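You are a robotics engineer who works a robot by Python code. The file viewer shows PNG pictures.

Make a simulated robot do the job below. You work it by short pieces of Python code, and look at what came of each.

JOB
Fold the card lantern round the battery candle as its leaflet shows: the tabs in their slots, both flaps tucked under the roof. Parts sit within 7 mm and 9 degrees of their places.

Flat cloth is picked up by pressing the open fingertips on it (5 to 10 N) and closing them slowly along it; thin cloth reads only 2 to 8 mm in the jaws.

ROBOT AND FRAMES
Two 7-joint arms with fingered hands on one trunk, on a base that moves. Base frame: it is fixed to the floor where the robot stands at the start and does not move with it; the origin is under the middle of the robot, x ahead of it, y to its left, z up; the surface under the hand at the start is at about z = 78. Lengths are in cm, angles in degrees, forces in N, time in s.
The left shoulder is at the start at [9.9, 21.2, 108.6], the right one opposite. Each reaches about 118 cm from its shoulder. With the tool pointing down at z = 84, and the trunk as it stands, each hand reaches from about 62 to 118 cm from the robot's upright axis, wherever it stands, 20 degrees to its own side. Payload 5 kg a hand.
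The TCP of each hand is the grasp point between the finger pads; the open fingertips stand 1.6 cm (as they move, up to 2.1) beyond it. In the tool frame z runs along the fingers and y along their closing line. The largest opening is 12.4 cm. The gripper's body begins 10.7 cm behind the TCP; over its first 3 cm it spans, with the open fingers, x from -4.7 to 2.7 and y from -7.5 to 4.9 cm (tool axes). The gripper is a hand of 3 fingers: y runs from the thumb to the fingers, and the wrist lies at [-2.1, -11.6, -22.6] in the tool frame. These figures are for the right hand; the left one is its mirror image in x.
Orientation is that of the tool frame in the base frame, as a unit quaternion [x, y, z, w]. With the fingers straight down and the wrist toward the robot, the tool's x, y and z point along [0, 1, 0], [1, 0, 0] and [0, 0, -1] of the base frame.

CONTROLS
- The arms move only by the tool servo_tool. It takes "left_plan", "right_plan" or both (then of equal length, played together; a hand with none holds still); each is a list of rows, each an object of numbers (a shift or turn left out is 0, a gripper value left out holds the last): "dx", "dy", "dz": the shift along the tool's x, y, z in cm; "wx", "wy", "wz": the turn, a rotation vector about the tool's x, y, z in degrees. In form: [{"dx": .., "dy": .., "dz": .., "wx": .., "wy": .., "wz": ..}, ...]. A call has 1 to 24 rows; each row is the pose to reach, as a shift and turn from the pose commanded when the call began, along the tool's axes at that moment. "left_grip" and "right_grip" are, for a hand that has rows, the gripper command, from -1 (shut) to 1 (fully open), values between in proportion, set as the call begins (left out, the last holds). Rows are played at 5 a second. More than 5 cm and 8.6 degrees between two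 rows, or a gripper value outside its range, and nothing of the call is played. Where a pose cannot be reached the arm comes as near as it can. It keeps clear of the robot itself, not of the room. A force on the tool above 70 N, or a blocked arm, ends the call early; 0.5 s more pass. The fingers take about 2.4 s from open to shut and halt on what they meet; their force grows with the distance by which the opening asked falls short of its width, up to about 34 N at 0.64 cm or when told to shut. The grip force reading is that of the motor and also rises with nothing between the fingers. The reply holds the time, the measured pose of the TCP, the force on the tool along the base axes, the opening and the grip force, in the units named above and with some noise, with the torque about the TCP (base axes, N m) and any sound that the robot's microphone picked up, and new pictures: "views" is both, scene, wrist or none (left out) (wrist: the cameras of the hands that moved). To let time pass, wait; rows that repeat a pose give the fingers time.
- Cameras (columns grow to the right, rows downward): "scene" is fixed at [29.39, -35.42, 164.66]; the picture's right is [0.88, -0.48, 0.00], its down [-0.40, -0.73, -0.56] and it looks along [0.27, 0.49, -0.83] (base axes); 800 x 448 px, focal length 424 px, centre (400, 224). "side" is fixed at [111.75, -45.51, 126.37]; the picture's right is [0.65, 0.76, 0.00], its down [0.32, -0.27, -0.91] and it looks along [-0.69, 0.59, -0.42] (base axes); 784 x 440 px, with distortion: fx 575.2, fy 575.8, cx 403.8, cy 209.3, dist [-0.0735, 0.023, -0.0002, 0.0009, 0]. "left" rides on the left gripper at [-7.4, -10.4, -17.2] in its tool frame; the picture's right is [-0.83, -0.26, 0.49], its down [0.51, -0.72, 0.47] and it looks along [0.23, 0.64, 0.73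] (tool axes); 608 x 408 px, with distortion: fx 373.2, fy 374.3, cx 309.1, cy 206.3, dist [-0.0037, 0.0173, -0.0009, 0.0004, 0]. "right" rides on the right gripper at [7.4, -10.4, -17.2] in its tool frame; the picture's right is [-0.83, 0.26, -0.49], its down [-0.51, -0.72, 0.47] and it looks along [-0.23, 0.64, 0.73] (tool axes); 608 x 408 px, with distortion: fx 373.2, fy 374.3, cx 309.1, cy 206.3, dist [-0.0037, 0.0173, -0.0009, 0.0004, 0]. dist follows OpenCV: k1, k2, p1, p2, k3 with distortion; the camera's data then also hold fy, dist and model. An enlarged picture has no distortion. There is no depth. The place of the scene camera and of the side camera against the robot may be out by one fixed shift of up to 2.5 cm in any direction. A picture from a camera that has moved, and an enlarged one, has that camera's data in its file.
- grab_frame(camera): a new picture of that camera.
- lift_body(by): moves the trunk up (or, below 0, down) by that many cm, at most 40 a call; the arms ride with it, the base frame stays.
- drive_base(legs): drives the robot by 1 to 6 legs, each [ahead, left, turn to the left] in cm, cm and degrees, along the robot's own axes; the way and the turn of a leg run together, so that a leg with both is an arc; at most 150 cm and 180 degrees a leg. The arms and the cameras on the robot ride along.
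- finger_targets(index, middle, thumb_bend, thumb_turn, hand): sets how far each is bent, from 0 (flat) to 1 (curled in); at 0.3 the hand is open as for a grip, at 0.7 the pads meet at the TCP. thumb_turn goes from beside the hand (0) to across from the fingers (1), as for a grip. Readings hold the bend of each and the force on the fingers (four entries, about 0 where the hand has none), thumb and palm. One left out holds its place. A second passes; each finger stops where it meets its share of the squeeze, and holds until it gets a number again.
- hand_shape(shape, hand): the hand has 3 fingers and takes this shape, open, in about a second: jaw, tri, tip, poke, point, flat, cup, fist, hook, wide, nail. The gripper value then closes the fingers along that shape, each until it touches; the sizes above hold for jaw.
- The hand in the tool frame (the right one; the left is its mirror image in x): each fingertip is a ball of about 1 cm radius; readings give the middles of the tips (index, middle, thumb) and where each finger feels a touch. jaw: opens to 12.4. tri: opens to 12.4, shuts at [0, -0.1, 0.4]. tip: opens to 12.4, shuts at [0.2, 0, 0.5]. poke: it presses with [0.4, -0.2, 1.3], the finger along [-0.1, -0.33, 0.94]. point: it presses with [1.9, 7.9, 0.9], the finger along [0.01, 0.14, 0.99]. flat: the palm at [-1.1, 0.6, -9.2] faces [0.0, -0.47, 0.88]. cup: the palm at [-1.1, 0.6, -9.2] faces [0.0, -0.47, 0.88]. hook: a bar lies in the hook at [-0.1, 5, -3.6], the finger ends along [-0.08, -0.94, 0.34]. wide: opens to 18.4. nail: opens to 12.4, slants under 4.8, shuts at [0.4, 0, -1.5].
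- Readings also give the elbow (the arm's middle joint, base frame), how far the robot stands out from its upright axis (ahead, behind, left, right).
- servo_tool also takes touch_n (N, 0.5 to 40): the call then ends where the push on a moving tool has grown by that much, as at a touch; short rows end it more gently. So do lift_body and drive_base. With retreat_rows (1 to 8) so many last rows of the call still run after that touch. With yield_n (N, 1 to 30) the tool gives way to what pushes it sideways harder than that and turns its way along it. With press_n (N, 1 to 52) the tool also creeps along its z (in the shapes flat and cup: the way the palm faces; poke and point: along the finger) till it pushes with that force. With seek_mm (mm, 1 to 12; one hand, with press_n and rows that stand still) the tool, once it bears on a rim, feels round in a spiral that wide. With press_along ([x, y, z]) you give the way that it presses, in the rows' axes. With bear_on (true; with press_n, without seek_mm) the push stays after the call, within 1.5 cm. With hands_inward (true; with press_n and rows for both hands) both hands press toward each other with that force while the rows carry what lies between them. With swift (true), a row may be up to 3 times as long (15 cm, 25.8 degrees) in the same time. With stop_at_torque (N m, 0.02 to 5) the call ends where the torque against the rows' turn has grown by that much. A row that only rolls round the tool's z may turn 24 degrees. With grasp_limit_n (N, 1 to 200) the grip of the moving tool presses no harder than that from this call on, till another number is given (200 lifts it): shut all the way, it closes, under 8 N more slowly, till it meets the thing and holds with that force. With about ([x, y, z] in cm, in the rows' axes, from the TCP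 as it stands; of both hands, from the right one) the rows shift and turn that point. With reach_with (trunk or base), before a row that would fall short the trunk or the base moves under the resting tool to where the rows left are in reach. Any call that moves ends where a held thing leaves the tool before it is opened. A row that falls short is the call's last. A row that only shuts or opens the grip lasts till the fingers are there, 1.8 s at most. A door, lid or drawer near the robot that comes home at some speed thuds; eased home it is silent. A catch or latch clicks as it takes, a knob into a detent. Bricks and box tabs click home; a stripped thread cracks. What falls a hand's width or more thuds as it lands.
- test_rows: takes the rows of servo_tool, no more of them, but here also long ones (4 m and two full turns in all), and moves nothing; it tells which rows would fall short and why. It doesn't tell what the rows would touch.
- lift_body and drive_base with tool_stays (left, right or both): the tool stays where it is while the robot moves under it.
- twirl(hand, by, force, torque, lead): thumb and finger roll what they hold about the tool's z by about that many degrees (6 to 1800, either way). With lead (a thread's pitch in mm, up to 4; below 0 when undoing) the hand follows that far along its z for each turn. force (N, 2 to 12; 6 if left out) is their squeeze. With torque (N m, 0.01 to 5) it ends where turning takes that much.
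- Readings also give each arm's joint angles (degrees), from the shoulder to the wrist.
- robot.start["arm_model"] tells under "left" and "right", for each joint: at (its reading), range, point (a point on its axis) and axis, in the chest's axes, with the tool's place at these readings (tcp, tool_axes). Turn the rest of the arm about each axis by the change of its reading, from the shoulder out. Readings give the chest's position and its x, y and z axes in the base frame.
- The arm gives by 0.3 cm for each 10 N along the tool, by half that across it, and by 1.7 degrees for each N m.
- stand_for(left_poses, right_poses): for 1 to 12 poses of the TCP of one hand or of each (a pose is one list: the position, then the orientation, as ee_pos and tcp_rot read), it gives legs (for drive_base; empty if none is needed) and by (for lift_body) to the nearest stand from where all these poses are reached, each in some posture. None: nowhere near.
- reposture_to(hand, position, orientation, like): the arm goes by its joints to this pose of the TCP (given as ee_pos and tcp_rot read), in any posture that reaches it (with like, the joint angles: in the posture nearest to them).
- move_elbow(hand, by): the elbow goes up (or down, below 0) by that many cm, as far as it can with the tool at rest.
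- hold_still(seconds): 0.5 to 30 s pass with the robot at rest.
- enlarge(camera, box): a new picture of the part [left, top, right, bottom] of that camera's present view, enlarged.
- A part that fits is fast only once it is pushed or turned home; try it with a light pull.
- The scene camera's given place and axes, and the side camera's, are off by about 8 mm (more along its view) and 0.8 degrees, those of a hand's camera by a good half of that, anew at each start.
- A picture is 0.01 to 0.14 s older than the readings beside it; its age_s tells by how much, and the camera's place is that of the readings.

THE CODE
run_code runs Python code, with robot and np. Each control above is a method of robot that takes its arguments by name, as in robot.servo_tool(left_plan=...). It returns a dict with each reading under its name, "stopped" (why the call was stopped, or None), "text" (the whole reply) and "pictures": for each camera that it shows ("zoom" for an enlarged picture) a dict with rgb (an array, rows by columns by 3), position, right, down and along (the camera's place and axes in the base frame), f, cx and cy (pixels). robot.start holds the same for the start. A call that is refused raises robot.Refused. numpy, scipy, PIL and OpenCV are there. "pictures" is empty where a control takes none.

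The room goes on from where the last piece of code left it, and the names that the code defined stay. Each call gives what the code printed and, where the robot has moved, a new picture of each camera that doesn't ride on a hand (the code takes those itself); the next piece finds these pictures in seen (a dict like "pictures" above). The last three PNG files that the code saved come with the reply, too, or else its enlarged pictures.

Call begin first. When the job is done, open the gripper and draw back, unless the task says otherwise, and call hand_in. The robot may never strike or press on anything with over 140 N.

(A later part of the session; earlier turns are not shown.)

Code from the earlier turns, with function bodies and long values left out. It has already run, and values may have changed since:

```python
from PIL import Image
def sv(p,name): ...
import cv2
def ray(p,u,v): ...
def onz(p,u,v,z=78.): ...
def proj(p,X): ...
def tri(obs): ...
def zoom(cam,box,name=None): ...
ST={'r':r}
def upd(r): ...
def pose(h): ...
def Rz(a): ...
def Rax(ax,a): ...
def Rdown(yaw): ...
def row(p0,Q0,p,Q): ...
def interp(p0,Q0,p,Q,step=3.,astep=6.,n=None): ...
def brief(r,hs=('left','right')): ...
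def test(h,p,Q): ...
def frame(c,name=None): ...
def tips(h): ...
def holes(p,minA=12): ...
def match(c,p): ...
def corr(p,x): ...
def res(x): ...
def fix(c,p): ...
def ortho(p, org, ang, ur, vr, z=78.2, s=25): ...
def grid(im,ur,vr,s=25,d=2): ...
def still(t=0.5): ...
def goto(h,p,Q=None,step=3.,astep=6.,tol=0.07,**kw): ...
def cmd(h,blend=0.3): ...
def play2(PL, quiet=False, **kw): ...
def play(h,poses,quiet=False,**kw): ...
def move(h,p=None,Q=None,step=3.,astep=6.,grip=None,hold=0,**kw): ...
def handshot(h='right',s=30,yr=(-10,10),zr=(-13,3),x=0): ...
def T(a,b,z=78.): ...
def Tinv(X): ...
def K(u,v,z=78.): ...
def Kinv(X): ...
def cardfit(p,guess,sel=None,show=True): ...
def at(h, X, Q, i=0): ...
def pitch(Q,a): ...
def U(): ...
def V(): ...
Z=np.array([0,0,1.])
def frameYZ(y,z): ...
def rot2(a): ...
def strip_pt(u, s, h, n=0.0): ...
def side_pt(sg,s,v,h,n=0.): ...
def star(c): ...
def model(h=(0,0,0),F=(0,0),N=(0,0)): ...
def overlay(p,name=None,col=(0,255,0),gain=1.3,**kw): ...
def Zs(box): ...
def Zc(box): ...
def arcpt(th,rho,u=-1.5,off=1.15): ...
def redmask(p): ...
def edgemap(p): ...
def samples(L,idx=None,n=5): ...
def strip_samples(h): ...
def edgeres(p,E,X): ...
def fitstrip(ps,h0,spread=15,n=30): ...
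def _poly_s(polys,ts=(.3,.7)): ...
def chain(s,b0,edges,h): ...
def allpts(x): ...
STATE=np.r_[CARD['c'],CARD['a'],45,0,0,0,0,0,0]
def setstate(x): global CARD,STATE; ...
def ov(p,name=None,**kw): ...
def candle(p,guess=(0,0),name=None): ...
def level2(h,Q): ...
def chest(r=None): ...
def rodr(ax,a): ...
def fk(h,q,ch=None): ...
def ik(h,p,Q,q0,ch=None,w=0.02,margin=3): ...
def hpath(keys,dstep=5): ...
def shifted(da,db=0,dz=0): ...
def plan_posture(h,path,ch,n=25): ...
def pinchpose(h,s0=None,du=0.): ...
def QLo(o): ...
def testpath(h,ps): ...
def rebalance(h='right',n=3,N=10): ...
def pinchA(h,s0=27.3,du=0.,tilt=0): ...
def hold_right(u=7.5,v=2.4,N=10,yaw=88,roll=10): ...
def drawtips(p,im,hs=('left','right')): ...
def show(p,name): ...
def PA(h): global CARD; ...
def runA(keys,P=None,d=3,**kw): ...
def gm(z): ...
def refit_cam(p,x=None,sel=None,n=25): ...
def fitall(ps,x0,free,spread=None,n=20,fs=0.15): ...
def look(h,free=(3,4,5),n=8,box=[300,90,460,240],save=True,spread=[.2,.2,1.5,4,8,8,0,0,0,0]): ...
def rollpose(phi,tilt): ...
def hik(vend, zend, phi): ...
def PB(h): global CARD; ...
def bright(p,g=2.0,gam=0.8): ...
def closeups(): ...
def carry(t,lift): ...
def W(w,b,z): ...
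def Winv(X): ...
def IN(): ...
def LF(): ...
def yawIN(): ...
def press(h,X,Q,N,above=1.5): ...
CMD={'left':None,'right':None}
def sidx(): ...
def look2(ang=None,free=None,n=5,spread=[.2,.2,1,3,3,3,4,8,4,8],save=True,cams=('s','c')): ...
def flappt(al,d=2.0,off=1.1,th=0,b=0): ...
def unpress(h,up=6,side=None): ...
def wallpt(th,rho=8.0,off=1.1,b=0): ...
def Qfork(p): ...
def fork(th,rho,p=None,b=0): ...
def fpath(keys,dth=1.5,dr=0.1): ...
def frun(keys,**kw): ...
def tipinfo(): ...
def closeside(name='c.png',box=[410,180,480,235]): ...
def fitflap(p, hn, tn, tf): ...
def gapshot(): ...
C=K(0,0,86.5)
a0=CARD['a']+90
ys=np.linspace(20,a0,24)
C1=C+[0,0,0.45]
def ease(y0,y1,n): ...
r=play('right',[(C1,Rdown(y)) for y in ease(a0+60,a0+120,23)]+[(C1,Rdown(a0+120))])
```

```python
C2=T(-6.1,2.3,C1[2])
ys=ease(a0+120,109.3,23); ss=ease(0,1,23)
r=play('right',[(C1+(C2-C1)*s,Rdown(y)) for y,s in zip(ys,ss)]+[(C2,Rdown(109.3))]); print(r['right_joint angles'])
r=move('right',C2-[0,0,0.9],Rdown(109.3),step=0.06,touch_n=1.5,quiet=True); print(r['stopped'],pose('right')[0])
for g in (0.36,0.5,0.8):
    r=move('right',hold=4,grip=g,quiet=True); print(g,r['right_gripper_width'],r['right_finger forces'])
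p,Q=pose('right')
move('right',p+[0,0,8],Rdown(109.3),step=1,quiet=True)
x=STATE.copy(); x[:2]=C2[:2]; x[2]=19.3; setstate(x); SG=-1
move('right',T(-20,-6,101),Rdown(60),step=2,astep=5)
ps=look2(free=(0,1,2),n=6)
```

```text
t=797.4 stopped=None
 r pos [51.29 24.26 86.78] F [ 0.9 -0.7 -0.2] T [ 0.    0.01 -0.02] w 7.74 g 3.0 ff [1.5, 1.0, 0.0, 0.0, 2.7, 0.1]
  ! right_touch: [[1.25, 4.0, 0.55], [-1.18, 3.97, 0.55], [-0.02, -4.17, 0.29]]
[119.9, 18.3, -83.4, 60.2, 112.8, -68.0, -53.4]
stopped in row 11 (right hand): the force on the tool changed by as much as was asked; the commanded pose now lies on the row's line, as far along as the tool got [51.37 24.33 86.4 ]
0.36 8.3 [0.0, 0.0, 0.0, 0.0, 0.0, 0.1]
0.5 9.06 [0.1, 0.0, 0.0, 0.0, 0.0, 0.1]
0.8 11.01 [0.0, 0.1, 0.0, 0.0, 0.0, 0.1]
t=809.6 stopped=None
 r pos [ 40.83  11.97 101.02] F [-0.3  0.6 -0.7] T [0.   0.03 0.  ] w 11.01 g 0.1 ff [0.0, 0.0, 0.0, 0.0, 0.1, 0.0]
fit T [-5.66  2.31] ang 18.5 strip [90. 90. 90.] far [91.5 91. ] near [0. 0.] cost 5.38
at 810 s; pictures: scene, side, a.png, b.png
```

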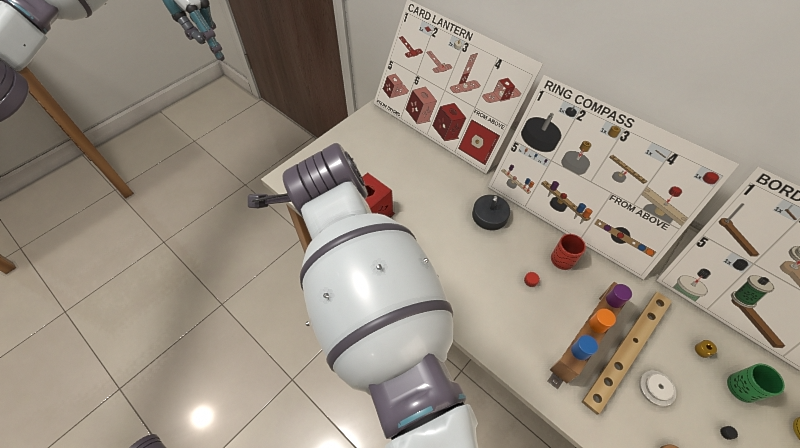

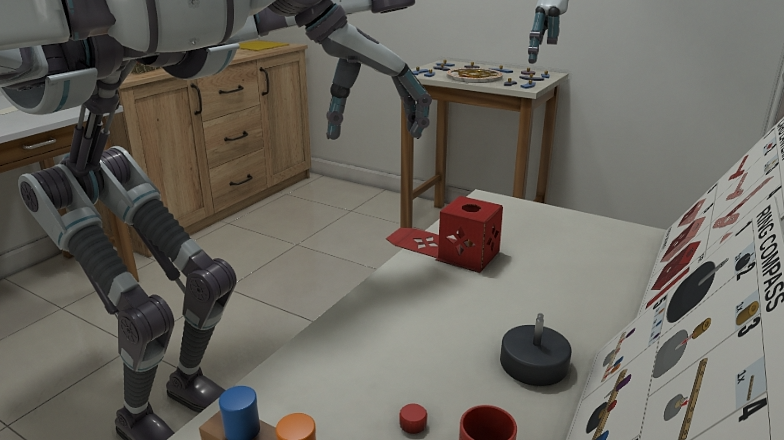

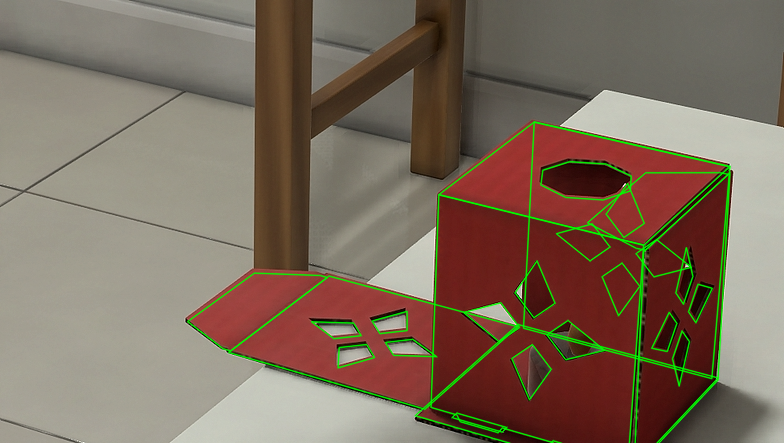

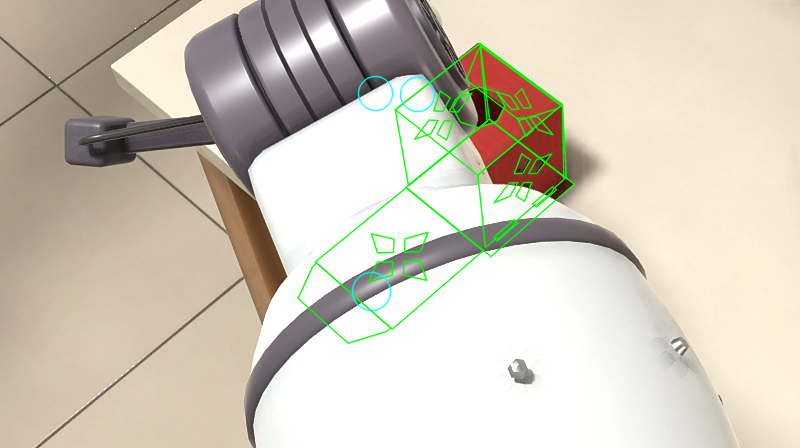

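```python
print(test('right',W(13,-7.4,91),Qfork(62)))
move('right',W(16,-7.4,97),Qfork(75),step=2,astep=5,quiet=True)
move('right',W(13,-7.4,91),Qfork(62),step=2,astep=5,hold=3)
pr=frame('right'); show(pr,'a.png')
ps=look2(free=(0,1,2),n=6,save=False); show(ps[1],'b.png')
```

```text
every row is in reach
right fingertips at the last pose, as now bent (base frame): [[47.0, 16.2, 93.7], [47.8, 14.0, 93.7], [36.2, 11.3, 87.7]]
t=813.4 stopped=None
 r pos [41.66 13.17 91.13] F [-0.06  0.14  0.01] T [ 0.01  0.04 -0.03] w 11.01 g 0.2 ff [0.0, 0.0, 0.0, 0.1, 0.1, 0.0]
fit T [-5.66  2.32] ang 18.6 strip [90. 90. 90.] far [91.5 91. ] near [0. 0.] cost 4.55
at 813 s; pictures: scene, side, a.png, b.png
```

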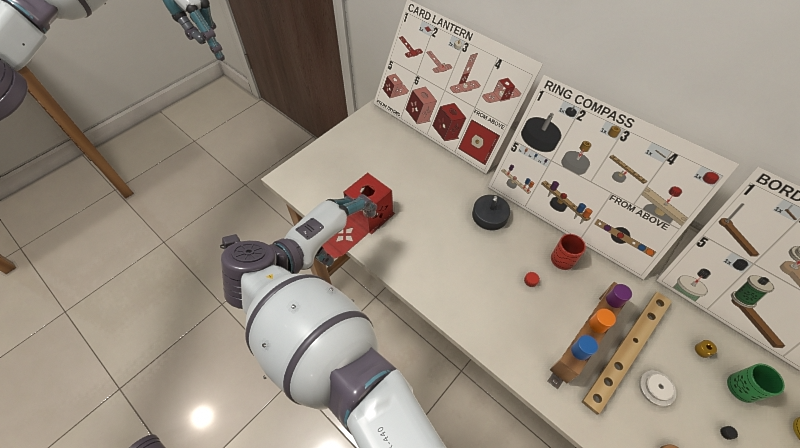

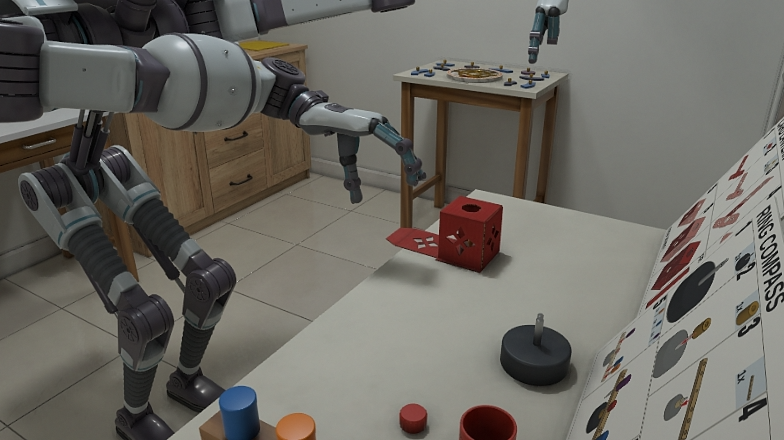

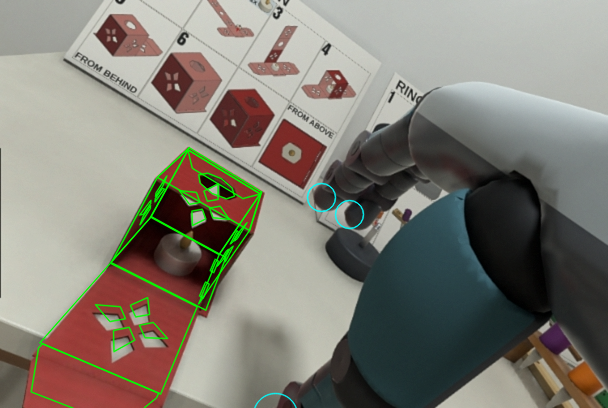

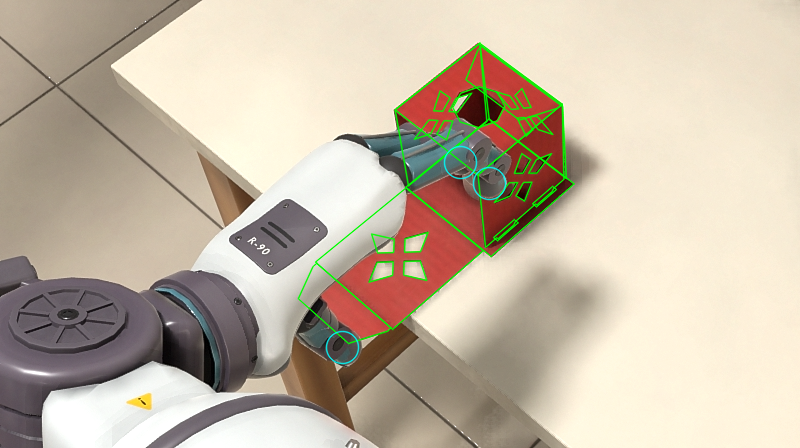

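```python
pz=zoom('right',[60,135,300,345])
y=refit_cam(pz,sel=slice(None),n=30); pc=corr(pz,y)
q=dict(pc); q['rgb']=bright(pc,2.0)
def drawcandle(q,c=(0,0)):
    im=ov(q).copy() if False else q['rgb'].copy()
    for z in (78.2,79.85):
        P=np.array([K(c[0]+1.9*np.cos(t),c[1]+1.9*np.sin(t),z) for t in np.linspace(0,2*np.pi,40)])
        cv2.polylines(im,[(proj(q,P)*16).astype(np.int32)],True,(0,255,255),1,cv2.LINE_AA,4)
    return im
Image.fromarray(drawcandle(q)).save('a.png'); show(q,'b.png'); candle(q,name='c.png');
```

```text
cam [-0.68 -0.01  1.47  0.17  0.3   0.48] cost 2.19
at 813 s; pictures: a.png, b.png, c.png
```

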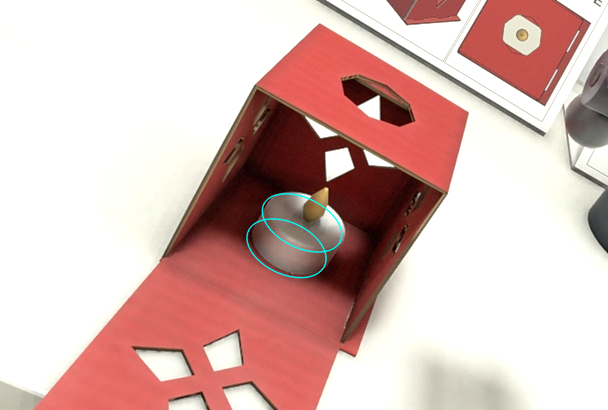

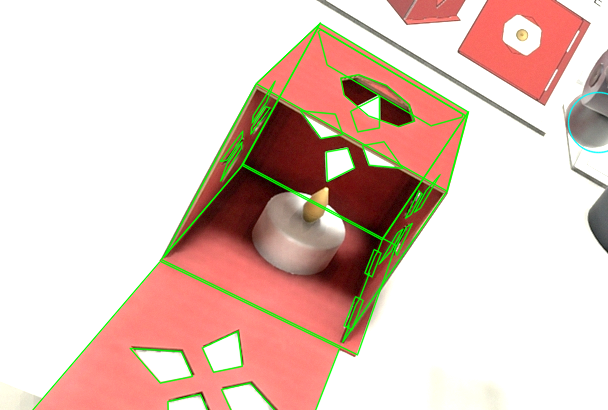

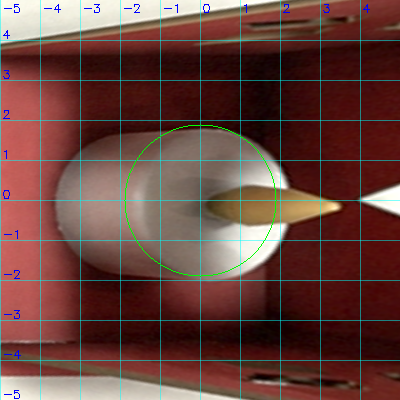

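```python
CAMR=np.array([7.4,-10.4,-17.2])
def Qp(p,yaw=0):
    f=Rz(yaw).apply(IN()); z=f*np.cos(np.radians(p))-Z*np.sin(np.radians(p)); y=f*np.sin(np.radians(p))+Z*np.cos(np.radians(p)); return frameYZ(y,z)
for pit,yaw in ((115,20),(112,40),(118,30)):
    Q=Qp(pit,yaw); P=K(0,0,112)-Q.apply(CAMR)
    print(pit,yaw,Tinv(P),Q.apply([-.23,.64,.73]),test('right',P,Q))
```

```text
115 20 [-1.18 -3.96 92.02] [ 0.36 -0.01 -0.93] every row is in reach
right fingertips at the last pose, as now bent (base frame): [[61.7, 24.6, 88.7], [63.2, 22.7, 88.7], [53.2, 16.2, 94.5]]
112 40 [ 1.51 -1.38 92.16] [ 0.36  0.15 -0.92] every row is in reach
right fingertips at the last pose, as now bent (base frame): [[61.7, 29.1, 89.2], [63.8, 27.8, 89.2], [56.4, 18.0, 94.3]]
118 30 [-1.07 -3.6  91.93] [ 0.32  0.01 -0.95] every row is in reach
right fingertips at the last pose, as now bent (base frame): [[60.8, 25.4, 88.4], [62.6, 23.8, 88.4], [54.0, 15.9, 94.7]]
at 813 s; pictures: scene, side
```

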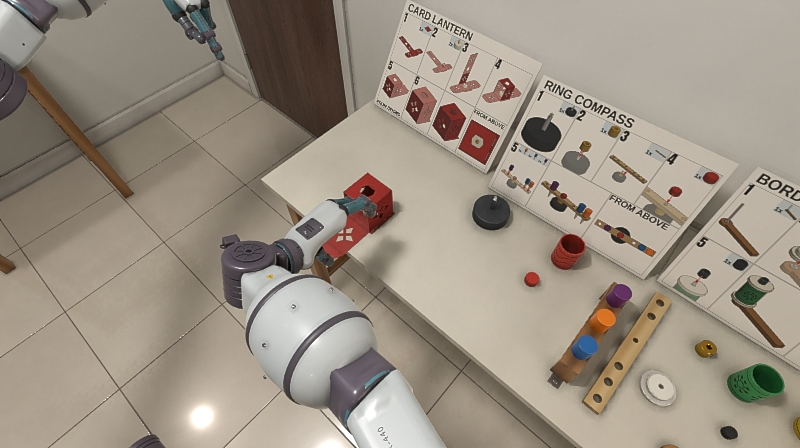

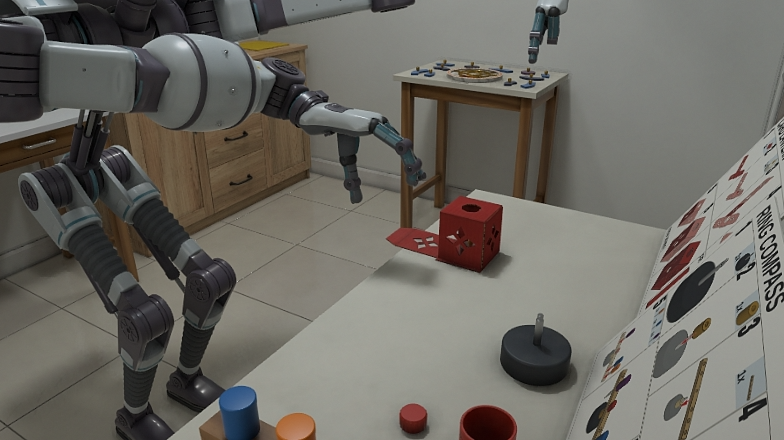

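```python
def topview(zc=116.5,pit=118,yaw=25,name='a.png'):
    Q=Qp(pit,yaw); P=K(0,0,zc)-Q.apply(CAMR)
    p0,Q0=cmd('right')
    if p0[2]<99: move('right',np.r_[p0[:2],99],Q0,step=2,quiet=True)
    move('right',np.r_[P[:2],max(P[2],99)],Q,step=2,astep=5,quiet=True)
    move('right',P,Q,step=1,hold=4)
    pr=frame('right'); c=proj(pr,K(0,0,86))[0]; print(c)
    l=int(np.clip(c[0]-120,0,608-240)); t=int(np.clip(c[1]-85,0,408-170))
    pz=zoom('right',[l,t,l+240,t+170])
    return pr,pz
pr,pz=topview()
y=refit_cam(pz,sel=slice(None),n=30); pc=corr(pz,y); print(Kinv(pc['position']),Kinv(pz['position']))
q=dict(pc); q['rgb']=bright(pc,1.6); show(q,'b.png'); sv(pr,'a.png')
c=proj(pr,K(0,0,84))[0]
pz2=zoom('right',[int(c[0]-66),int(c[1]-56),int(c[0]+66),int(c[1]+56)]); q2=corr(pz2,y); q2['rgb']=bright(q2,1.6)
Image.fromarray(drawcandle(q2)).save('c.png')
```

```text
t=819.9 stopped=None
 r pos [57.53 20.05 96.28] F [ 0.04 -0.01 -0.15] T [ 0.01 -0.01 -0.01] w 11.01 g 0.1 ff [0.1, 0.0, 0.1, 0.0, 0.1, 0.0]
[186.64 239.36]
cam [ 1.28 -1.14  6.2  -2.79 -6.26 -0.22] cost 2.01
[  3.61  -0.32 111.03] [  0.13   0.16 116.42]
at 820 s; pictures: scene, side, b.png, a.png, c.png
```

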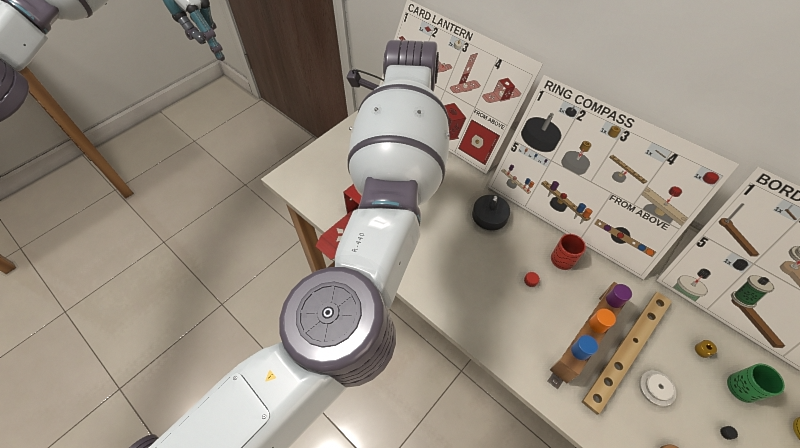

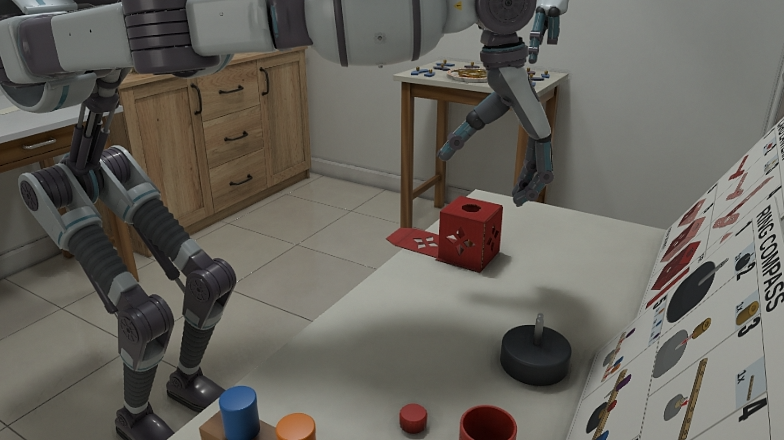

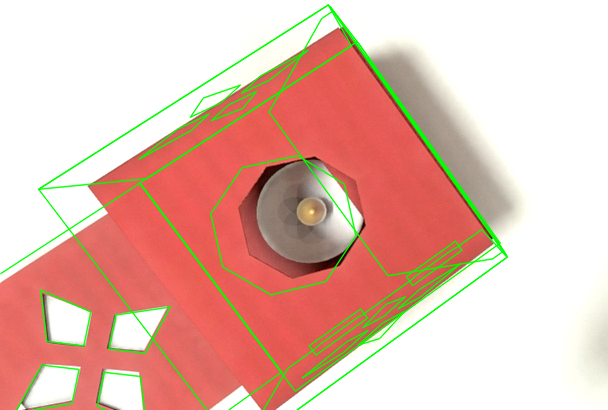

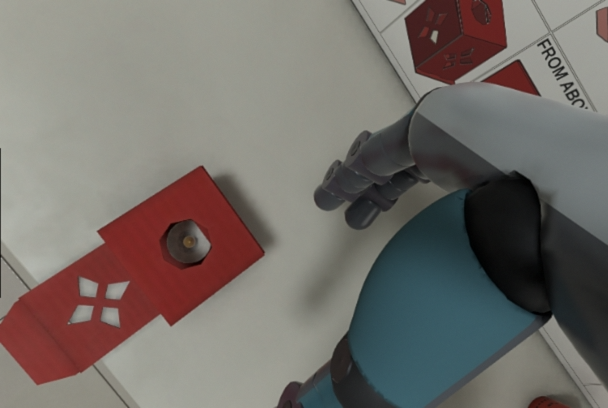

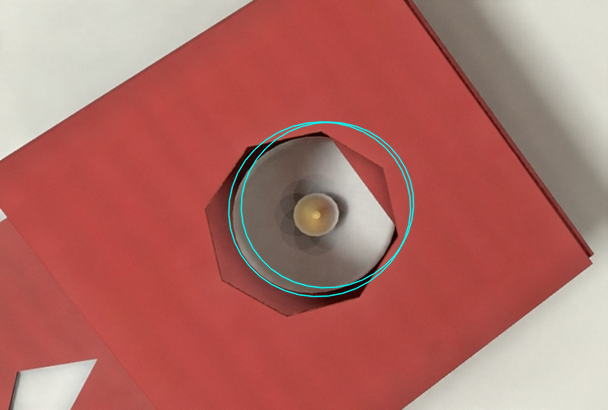

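```python
p,Q=cmd('right')
move('right',p+[0,0,6],Q,step=2,quiet=True)
move('right',W(20,-12,101),Rdown(yawIN()),step=2.5,astep=6,quiet=True)
upd(robot.hand_shape(shape='point',hand='right')); CMD['right']=None; still(0.5)
QW=Rz(65)*frameYZ(-LF(),IN()); QH=Rdown(yawIN()-68); QH2=Rdown(yawIN()-80)
print(ST['r']['right_fingertips'],ST['r']['left_fingertips'],ST['r']['left_shape'])
p0,Q0=cmd('right')
ps=interp(p0,Q0,at('right',W(20,-10,92),QW),QW,3,6); ps+=interp(*ps[-1],at('right',W(19,-3,76.3),QW),QW,2,6)
print(testpath('right',ps))
p0,Q0=cmd('left')
pp=interp(p0,Q0,at('left',W(10,8,94),QH),QH,3,6); pp+=interp(*pp[-1],at('left',W(8.8,0.2,79.2),QH),QH,2,6)
print(testpath('left',pp))
```

```text
[[1.84, 7.73, 0.06], [-1.32, -0.99, -6.9], [2.28, 3.71, -3.19]] [[-1.86, 7.82, -0.01], [1.37, -0.87, -7.0], [-2.32, 3.68, -3.32]] point
every row is in reach
every row is in reach
at 825 s; pictures: scene, side
```

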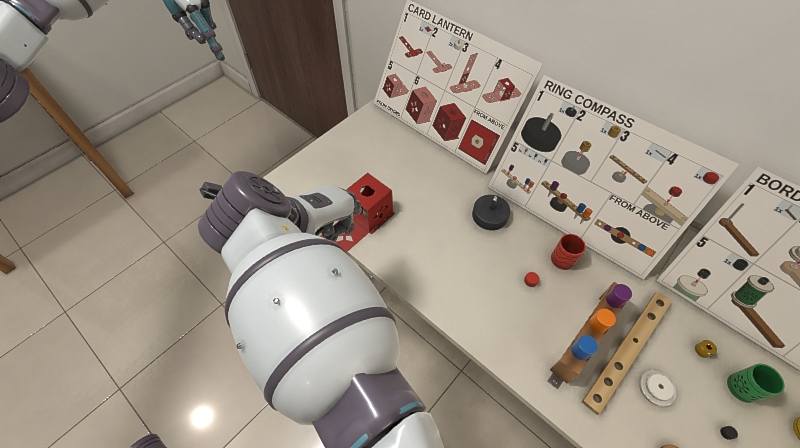

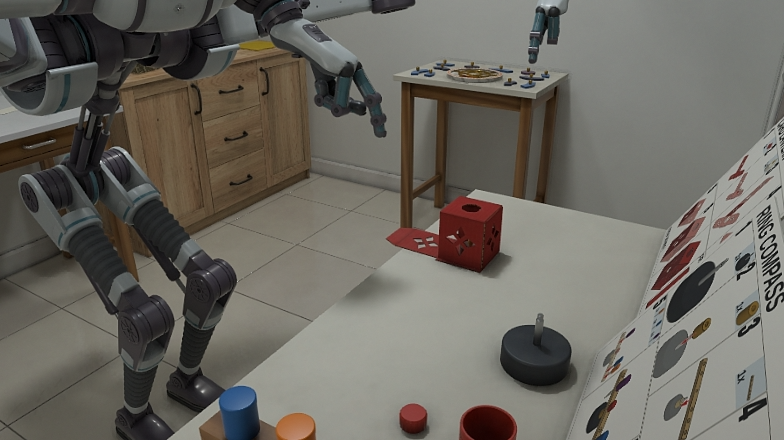

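```python
move('right',at('right',W(21,-10,94),QW),QW,step=3,astep=6,quiet=True)
r=move('right',at('right',W(20,-4,80),QW),QW,step=1.5,touch_n=4,quiet=True); print(r['stopped'])
r=move('right',at('right',W(19.5,-3,76.3),QW),QW,step=1,touch_n=4,hold=2); print(Winv(tips('right')),r['right_joint angles'])
move('left',at('left',W(10,12,97),QH),QH,step=3,astep=6,quiet=True)
move('left',at('left',W(10,8,94),QH),QH,step=2,quiet=True)
r=move('left',at('left',W(9.5,1,86),QH),QH,step=1.5,touch_n=4,hold=2); print(Winv(tips('left')))
ps=look2(free=(0,1,2),n=3)
```

```text
None
t=838.2 stopped=None
 r pos [26.44 16.03 74.34] F [ 0.39 -0.09  0.08] T [ 0.01  0.   -0.03] w 11.91 g 0.0 ff [0.0, 0.1, 0.1, 0.0, 0.0, 0.0]
[[19.59 -3.11 76.16]
 [30.45 -5.78 73.07]
 [24.6  -4.37 76.63]] [33.5, 25.9, -38.4, 120.2, -38.5, -21.9, 146.0]
t=846.9 stopped=None
 l pos [38.73 29.59 85.64] F [-0.42  0.    0.04] T [-0.01 -0.01 -0.03] w 11.89 g 0.0 ff [0.1, 0.0, 0.1, 0.0, 0.0, 0.0]
[[ 9.43  1.07 85.57]
 [ 9.74 10.26 92.65]
 [11.43  4.69 88.92]]
fit T [-5.67  2.33] ang 18.6 strip [90. 90. 90.] far [91.5 91. ] near [0. 0.] cost 4.40
at 847 s; pictures: scene, side, a.png, b.png
```

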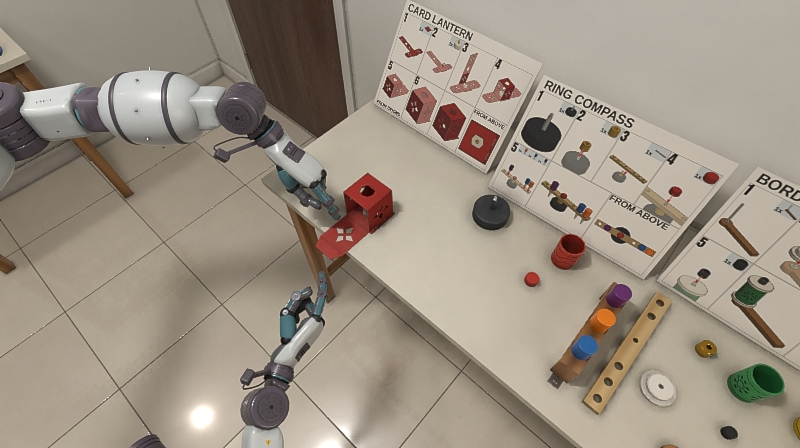

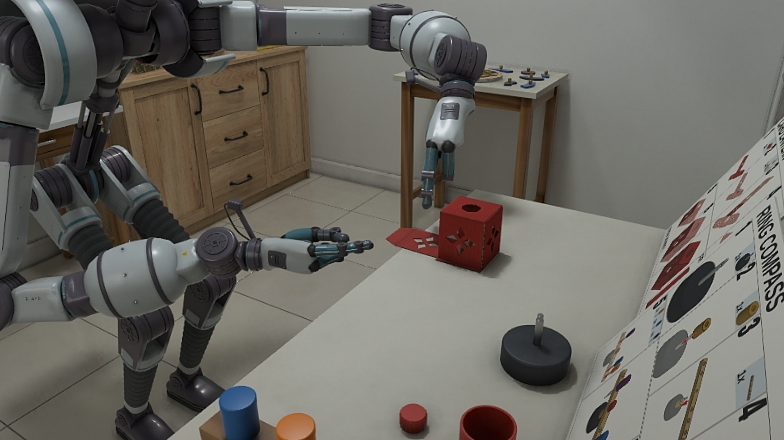

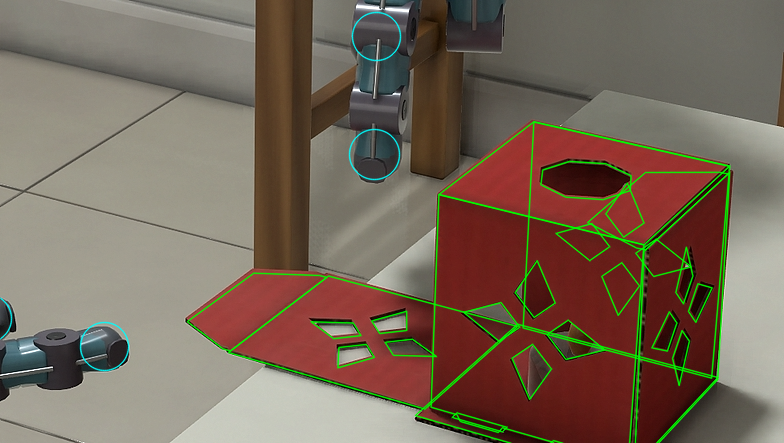

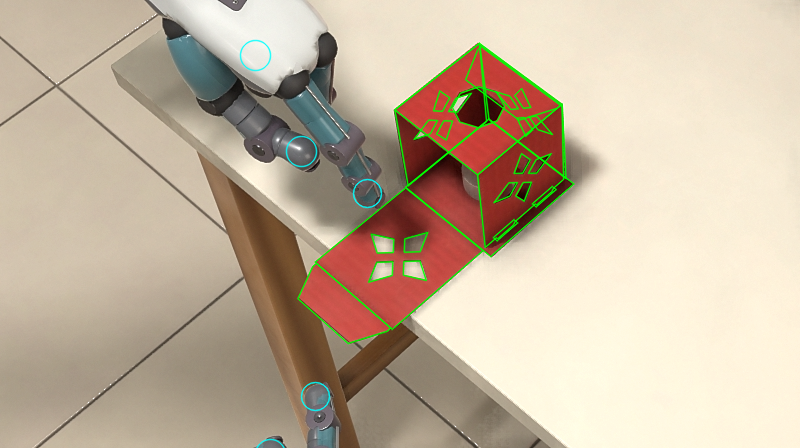

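```python
press('left',W(8.8,0.2,79.2),QH,4)
p,Q=pose('left'); CMD['left']=None
dn=list(Q.inv().apply([0,0,-1]))
r=move('left',p-IN()*0.6,Q,step=0.05,hold=3,press_n=4,press_along=dn,bear_on=True); print(Winv(tips('left'))[0])
ps=look2(free=(0,1,2),n=4)
```

```text
t=853.8 stopped=None
 l pos [39.6  29.06 78.76] F [-0.16  0.41  2.74] T [-0.19 -0.11 -0.02] w 11.90 g 0.1 ff [3.4, 0.0, 0.0, 0.0, 0.1, 0.0]
  ! left_still pressing with: 4
  ! left_touch: [[-1.89, 7.81, 0.67], -, -]
tip [ 8.91  0.24 78.94]
t=857.2 stopped=None
 l pos [39.17 28.84 78.79] F [0.84 0.52 3.87] T [-0.3  -0.11  0.02] w 0.01 g 0.0 ff [4.0, 0.0, 0.1, 0.1, 0.0, 0.0]
  ! left_still pressing with: 4
  ! left_touch: [[-2.1, 7.86, 0.84], -, -]
[ 9.3   0.27 78.9 ]
fit T [-6.2   2.39] ang 19.1 strip [90. 90. 90.] far [91.5 91. ] near [0. 0.] cost 4.52
at 857 s; pictures: scene, side, a.png, b.png
```

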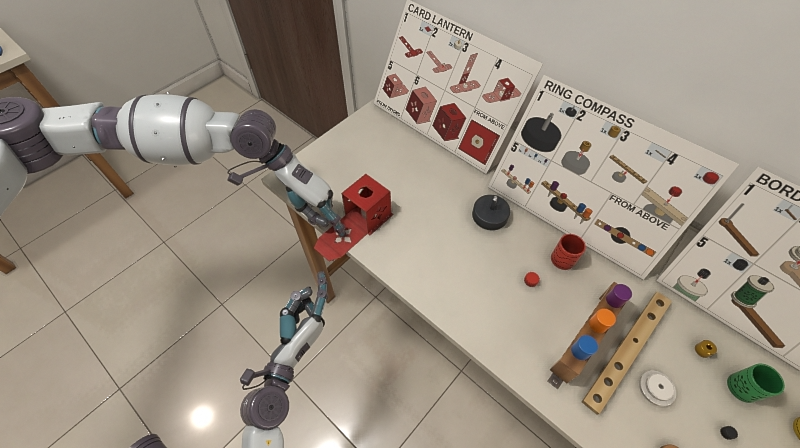

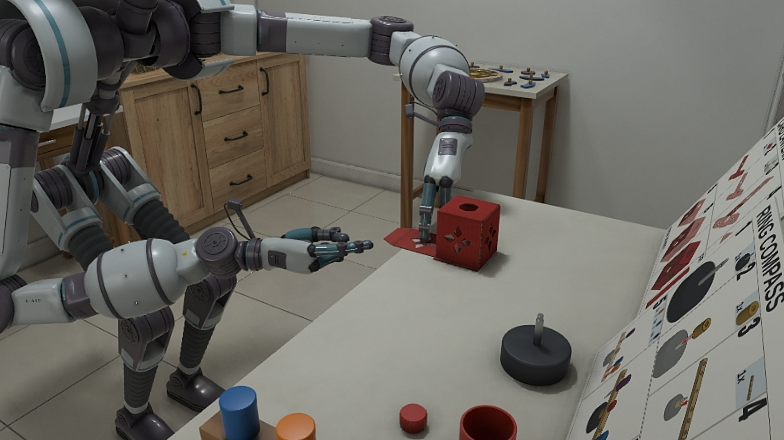

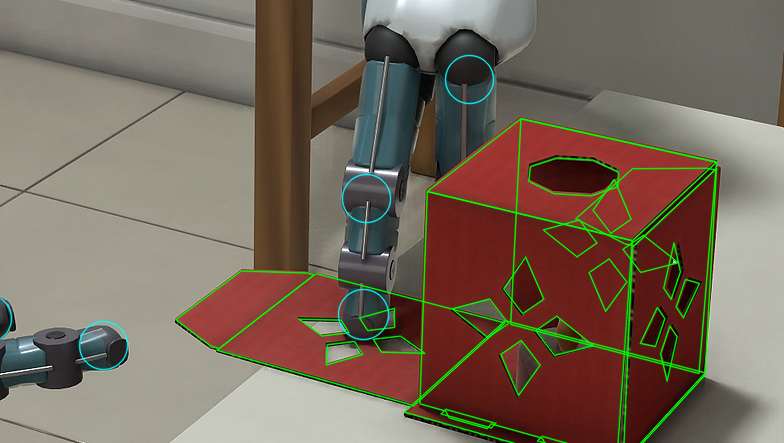

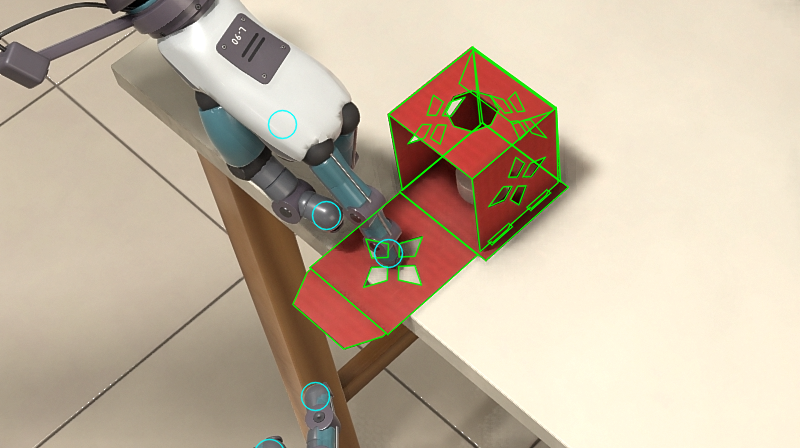

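```python
QW=Rz(65)*frameYZ(-LF(),IN()); QH=Rdown(yawIN()-68); QH2=Rdown(yawIN()-80)
r=move('left',hold=10,press_n=13,press_along=dn,bear_on=True)
r=move('right',at('right',W(17.5,0,76.2),QW),QW,step=1,touch_n=3,quiet=True)
r=move('right',at('right',W(15,0,76.2),QW),QW,step=0.6,touch_n=3,hold=2,quiet=True); print(r['stopped'],Winv(tips('right'))[0])
TIPR=np.array(ST['r']['right_fingertips'][0])
def tp(X): return (np.array(X)-QW.apply(TIPR),QW)
r=play('right',[tp(flappt(a)) for a in np.linspace(-10,55,20)]+[tp(flappt(55))]*3); print(Winv(tips('right'))[0],Winv(flappt(55)))
ps=look2(ang=(0,60),n=5)
```

```text
t=859.6 stopped=None
 l pos [38.98 28.83 78.7 ] F [-0.72  1.78 11.06] T [-0.94 -0.46  0.  ] w 11.90 g 0.0 ff [12.7, 0.0, 0.0, 0.1, 0.0, 0.1]
  ! left_still pressing with: 13
  ! left_touch: [[-2.08, 8.29, 0.74], -, -]
None [15.03  0.02 75.99]
t=868.6 stopped=None
 r pos [29.12 20.04 77.22] F [-1.2  -0.14 -0.92] T [-0.01  0.04 -0.02] w 0.02 g 0.1 ff [1.3, 0.0, 0.1, 0.0, 0.0, 0.1]
  ! left_still pressing with: 13
  ! left_touch: [[-2.06, 8.03, 0.69], -, -]
  ! right_touch: [[2.59, 8.38, 0.77], -, -]
[15.21 -0.04 79.05] [15.1   0.   79.11]
fit T [-6.19  2.39] ang 19.1 strip [90. 90. 90.] far [91.5 91. ] near [ 0.02 58.69] cost 4.43
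at 869 s; pictures: scene, side, a.png, b.png
```

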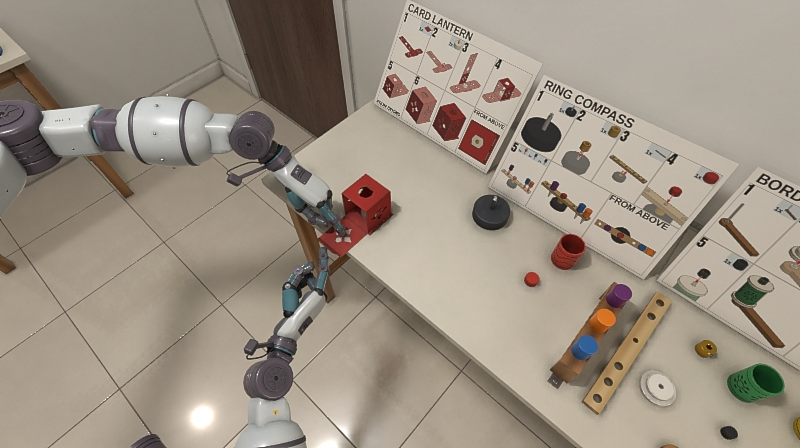

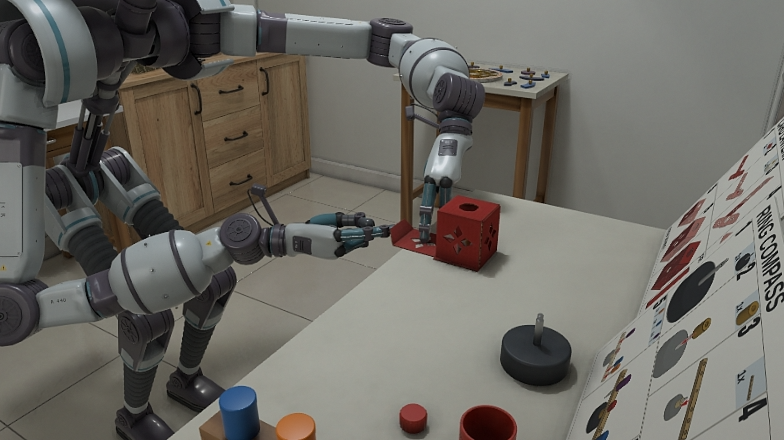

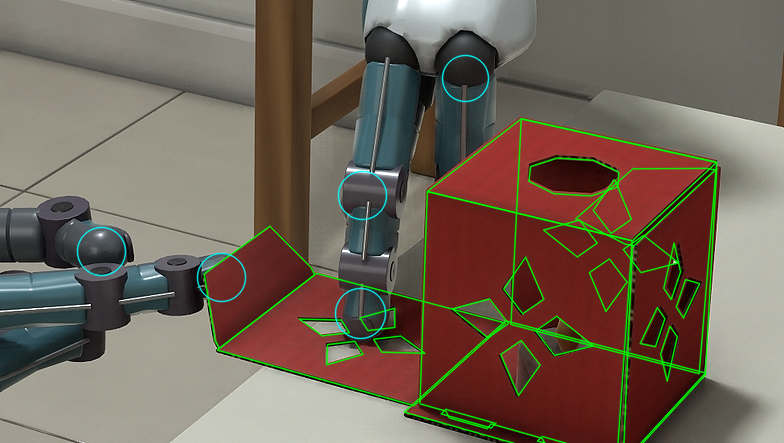

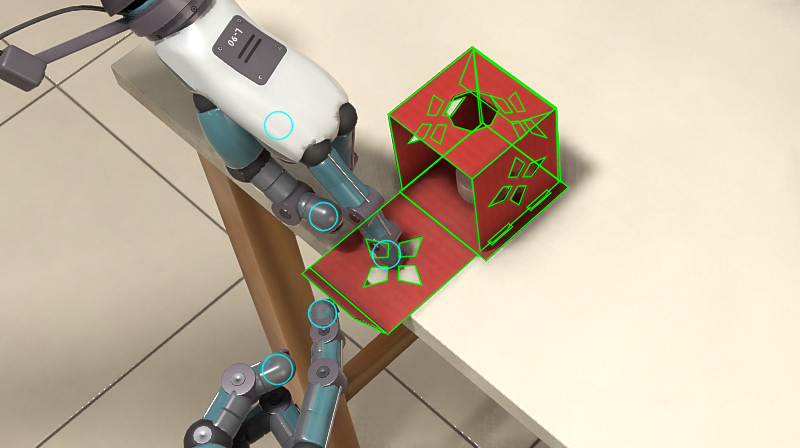

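```python
r=play('right',[tp(flappt(a)) for a in np.linspace(55,88,14)[1:]]+[tp(flappt(88))]*3); print(Winv(tips('right'))[0],Winv(flappt(88)))
ps=look2(ang=(0,94),n=5)
```

```text
t=872.1 stopped=None
 r pos [29.94 20.25 78.06] F [-1.67 -0.78 -0.68] T [ 0.    0.06 -0.05] w 11.92 g 0.1 ff [1.6, 0.1, 0.0, 0.1, 0.1, 0.1]
  ! left_still pressing with: 13
  ! left_touch: [[-2.1, 8.17, 0.7], -, -]
  ! right_touch: [[1.46, 8.63, 0.68], -, -]
[14.39 -0.13 79.92] [14.22 -0.   80.06]
fit T [-6.2   2.39] ang 19.1 strip [90. 90. 90.] far [91.5 91. ] near [ 0.16 92.56] cost 4.50
at 872 s; pictures: scene, side, a.png, b.png
```

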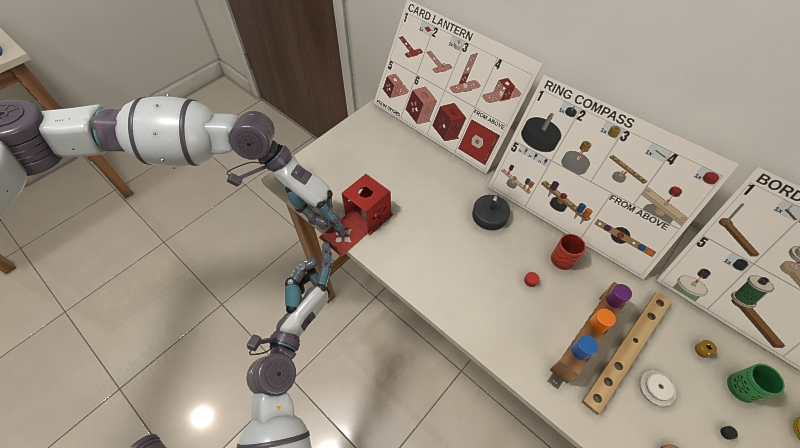

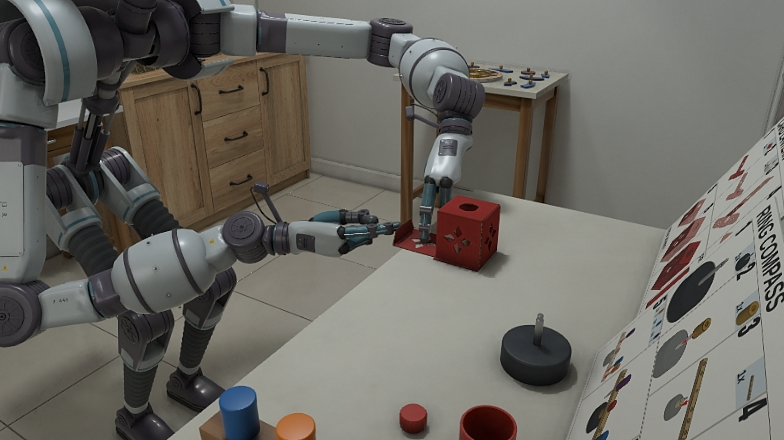

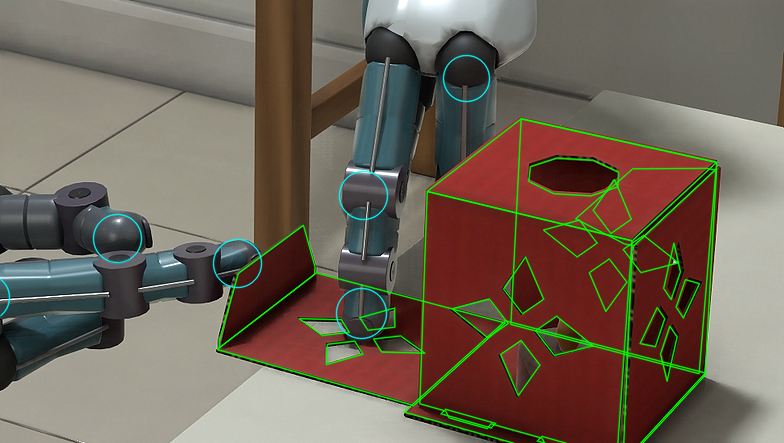

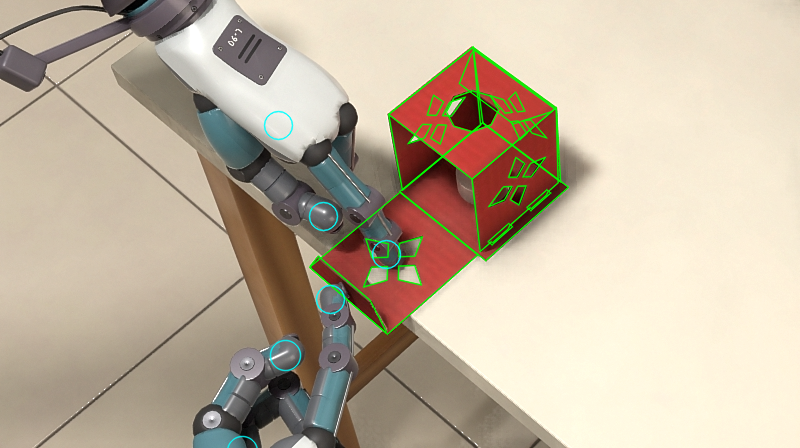

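```python
r=play('right',[tp(flappt(a)) for a in np.linspace(88,92.5,4)[1:]]+[tp(flappt(92.5))]*3,quiet=True)
ps=look2(ang=(0,97),n=3,save=False)
r=play('right',[tp(flappt(a)) for a in np.linspace(92.5,45,20)[1:]],quiet=True)
move('right',*tp(W(17.3,0,78.6)),step=0.6,hold=2,quiet=True)
ps=look2(ang=(0,61),n=5)
```

```text
fit T [-6.19  2.39] ang 19.0 strip [90. 90. 90.] far [91.5 91. ] near [ -0.08 101.17] cost 4.49
fit T [-6.18  2.39] ang 19.0 strip [90. 90. 90.] far [91.5 91. ] near [ 0.07 65.3 ] cost 4.42
at 879 s; pictures: scene, side, a.png, b.png
```

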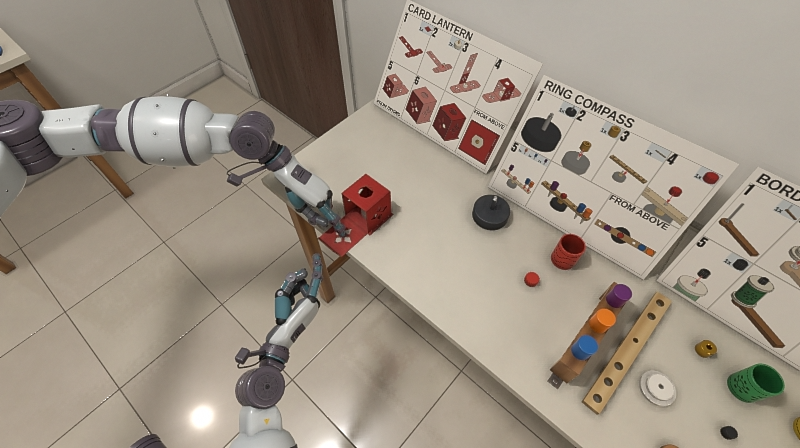

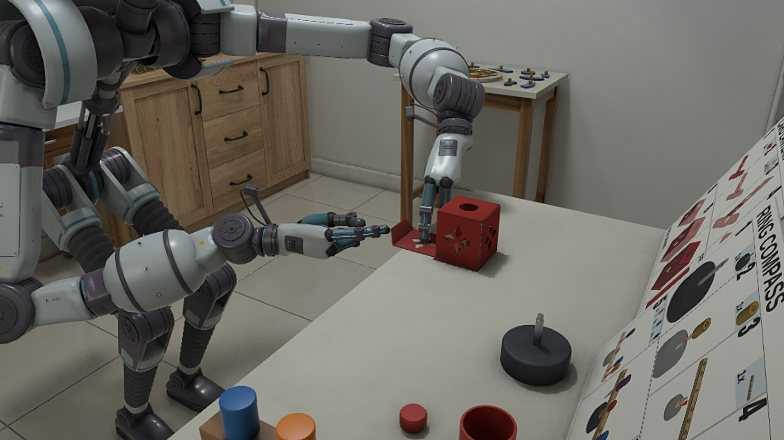

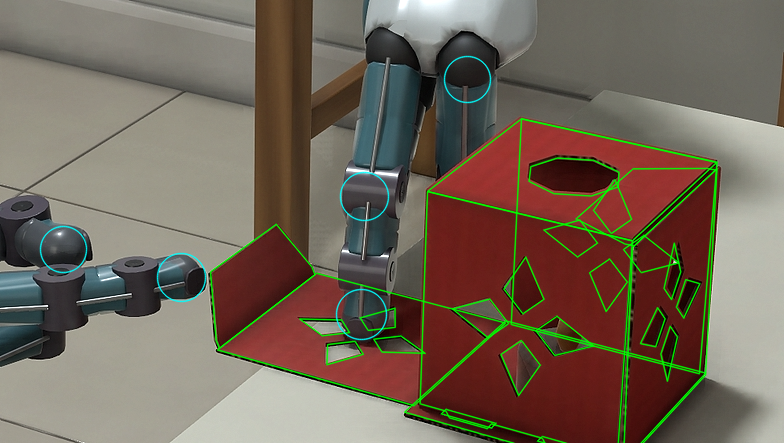

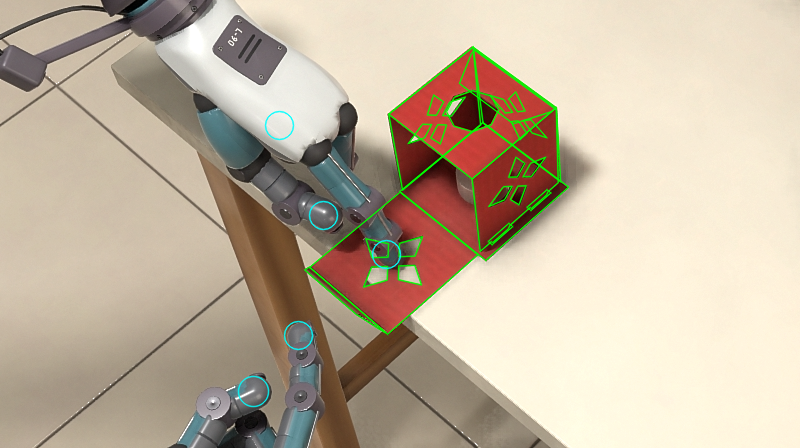

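```python
r=unpress('left',up=12,side=-IN()*1.0+LF()*1.0); print(r['stopped'],Winv(tips('left')))
ps=look2(n=3,save=False)
QH2=Rdown(yawIN()-80)
move('left',at('left',W(-2.9,0.2,92),QH2),QH2,step=1.5,astep=4,touch_n=4,quiet=True)
press('left',W(-2.9,0.2,88.2),QH2,8)
ps=look2(n=3)
```

```text
None [[ 9.85  1.1  89.99]
 [10.   10.39 97.  ]
 [11.76  4.78 93.35]]
fit T [-6.34  2.55] ang 18.5 strip [90. 90. 90.] far [91.5 91. ] near [ 0.12 65.08] cost 4.28
t=895.9 stopped=None
 l pos [51.64 33.07 87.9 ] F [-0.14  0.92  5.87] T [-0.64 -0.14  0.01] w 11.91 g 0.0 ff [7.8, 0.0, 0.0, 0.0, 0.0, 0.0]
  ! left_still pressing with: 8
  ! left_touch: [[-2.15, 8.16, 0.7], -, -]
tip [-2.88 -0.03 87.86]
fit T [-6.34  2.54] ang 18.6 strip [90. 90. 90.] far [91.5 91. ] near [ 0.27 64.85] cost 4.29
at 896 s; pictures: scene, side, a.png, b.png
```

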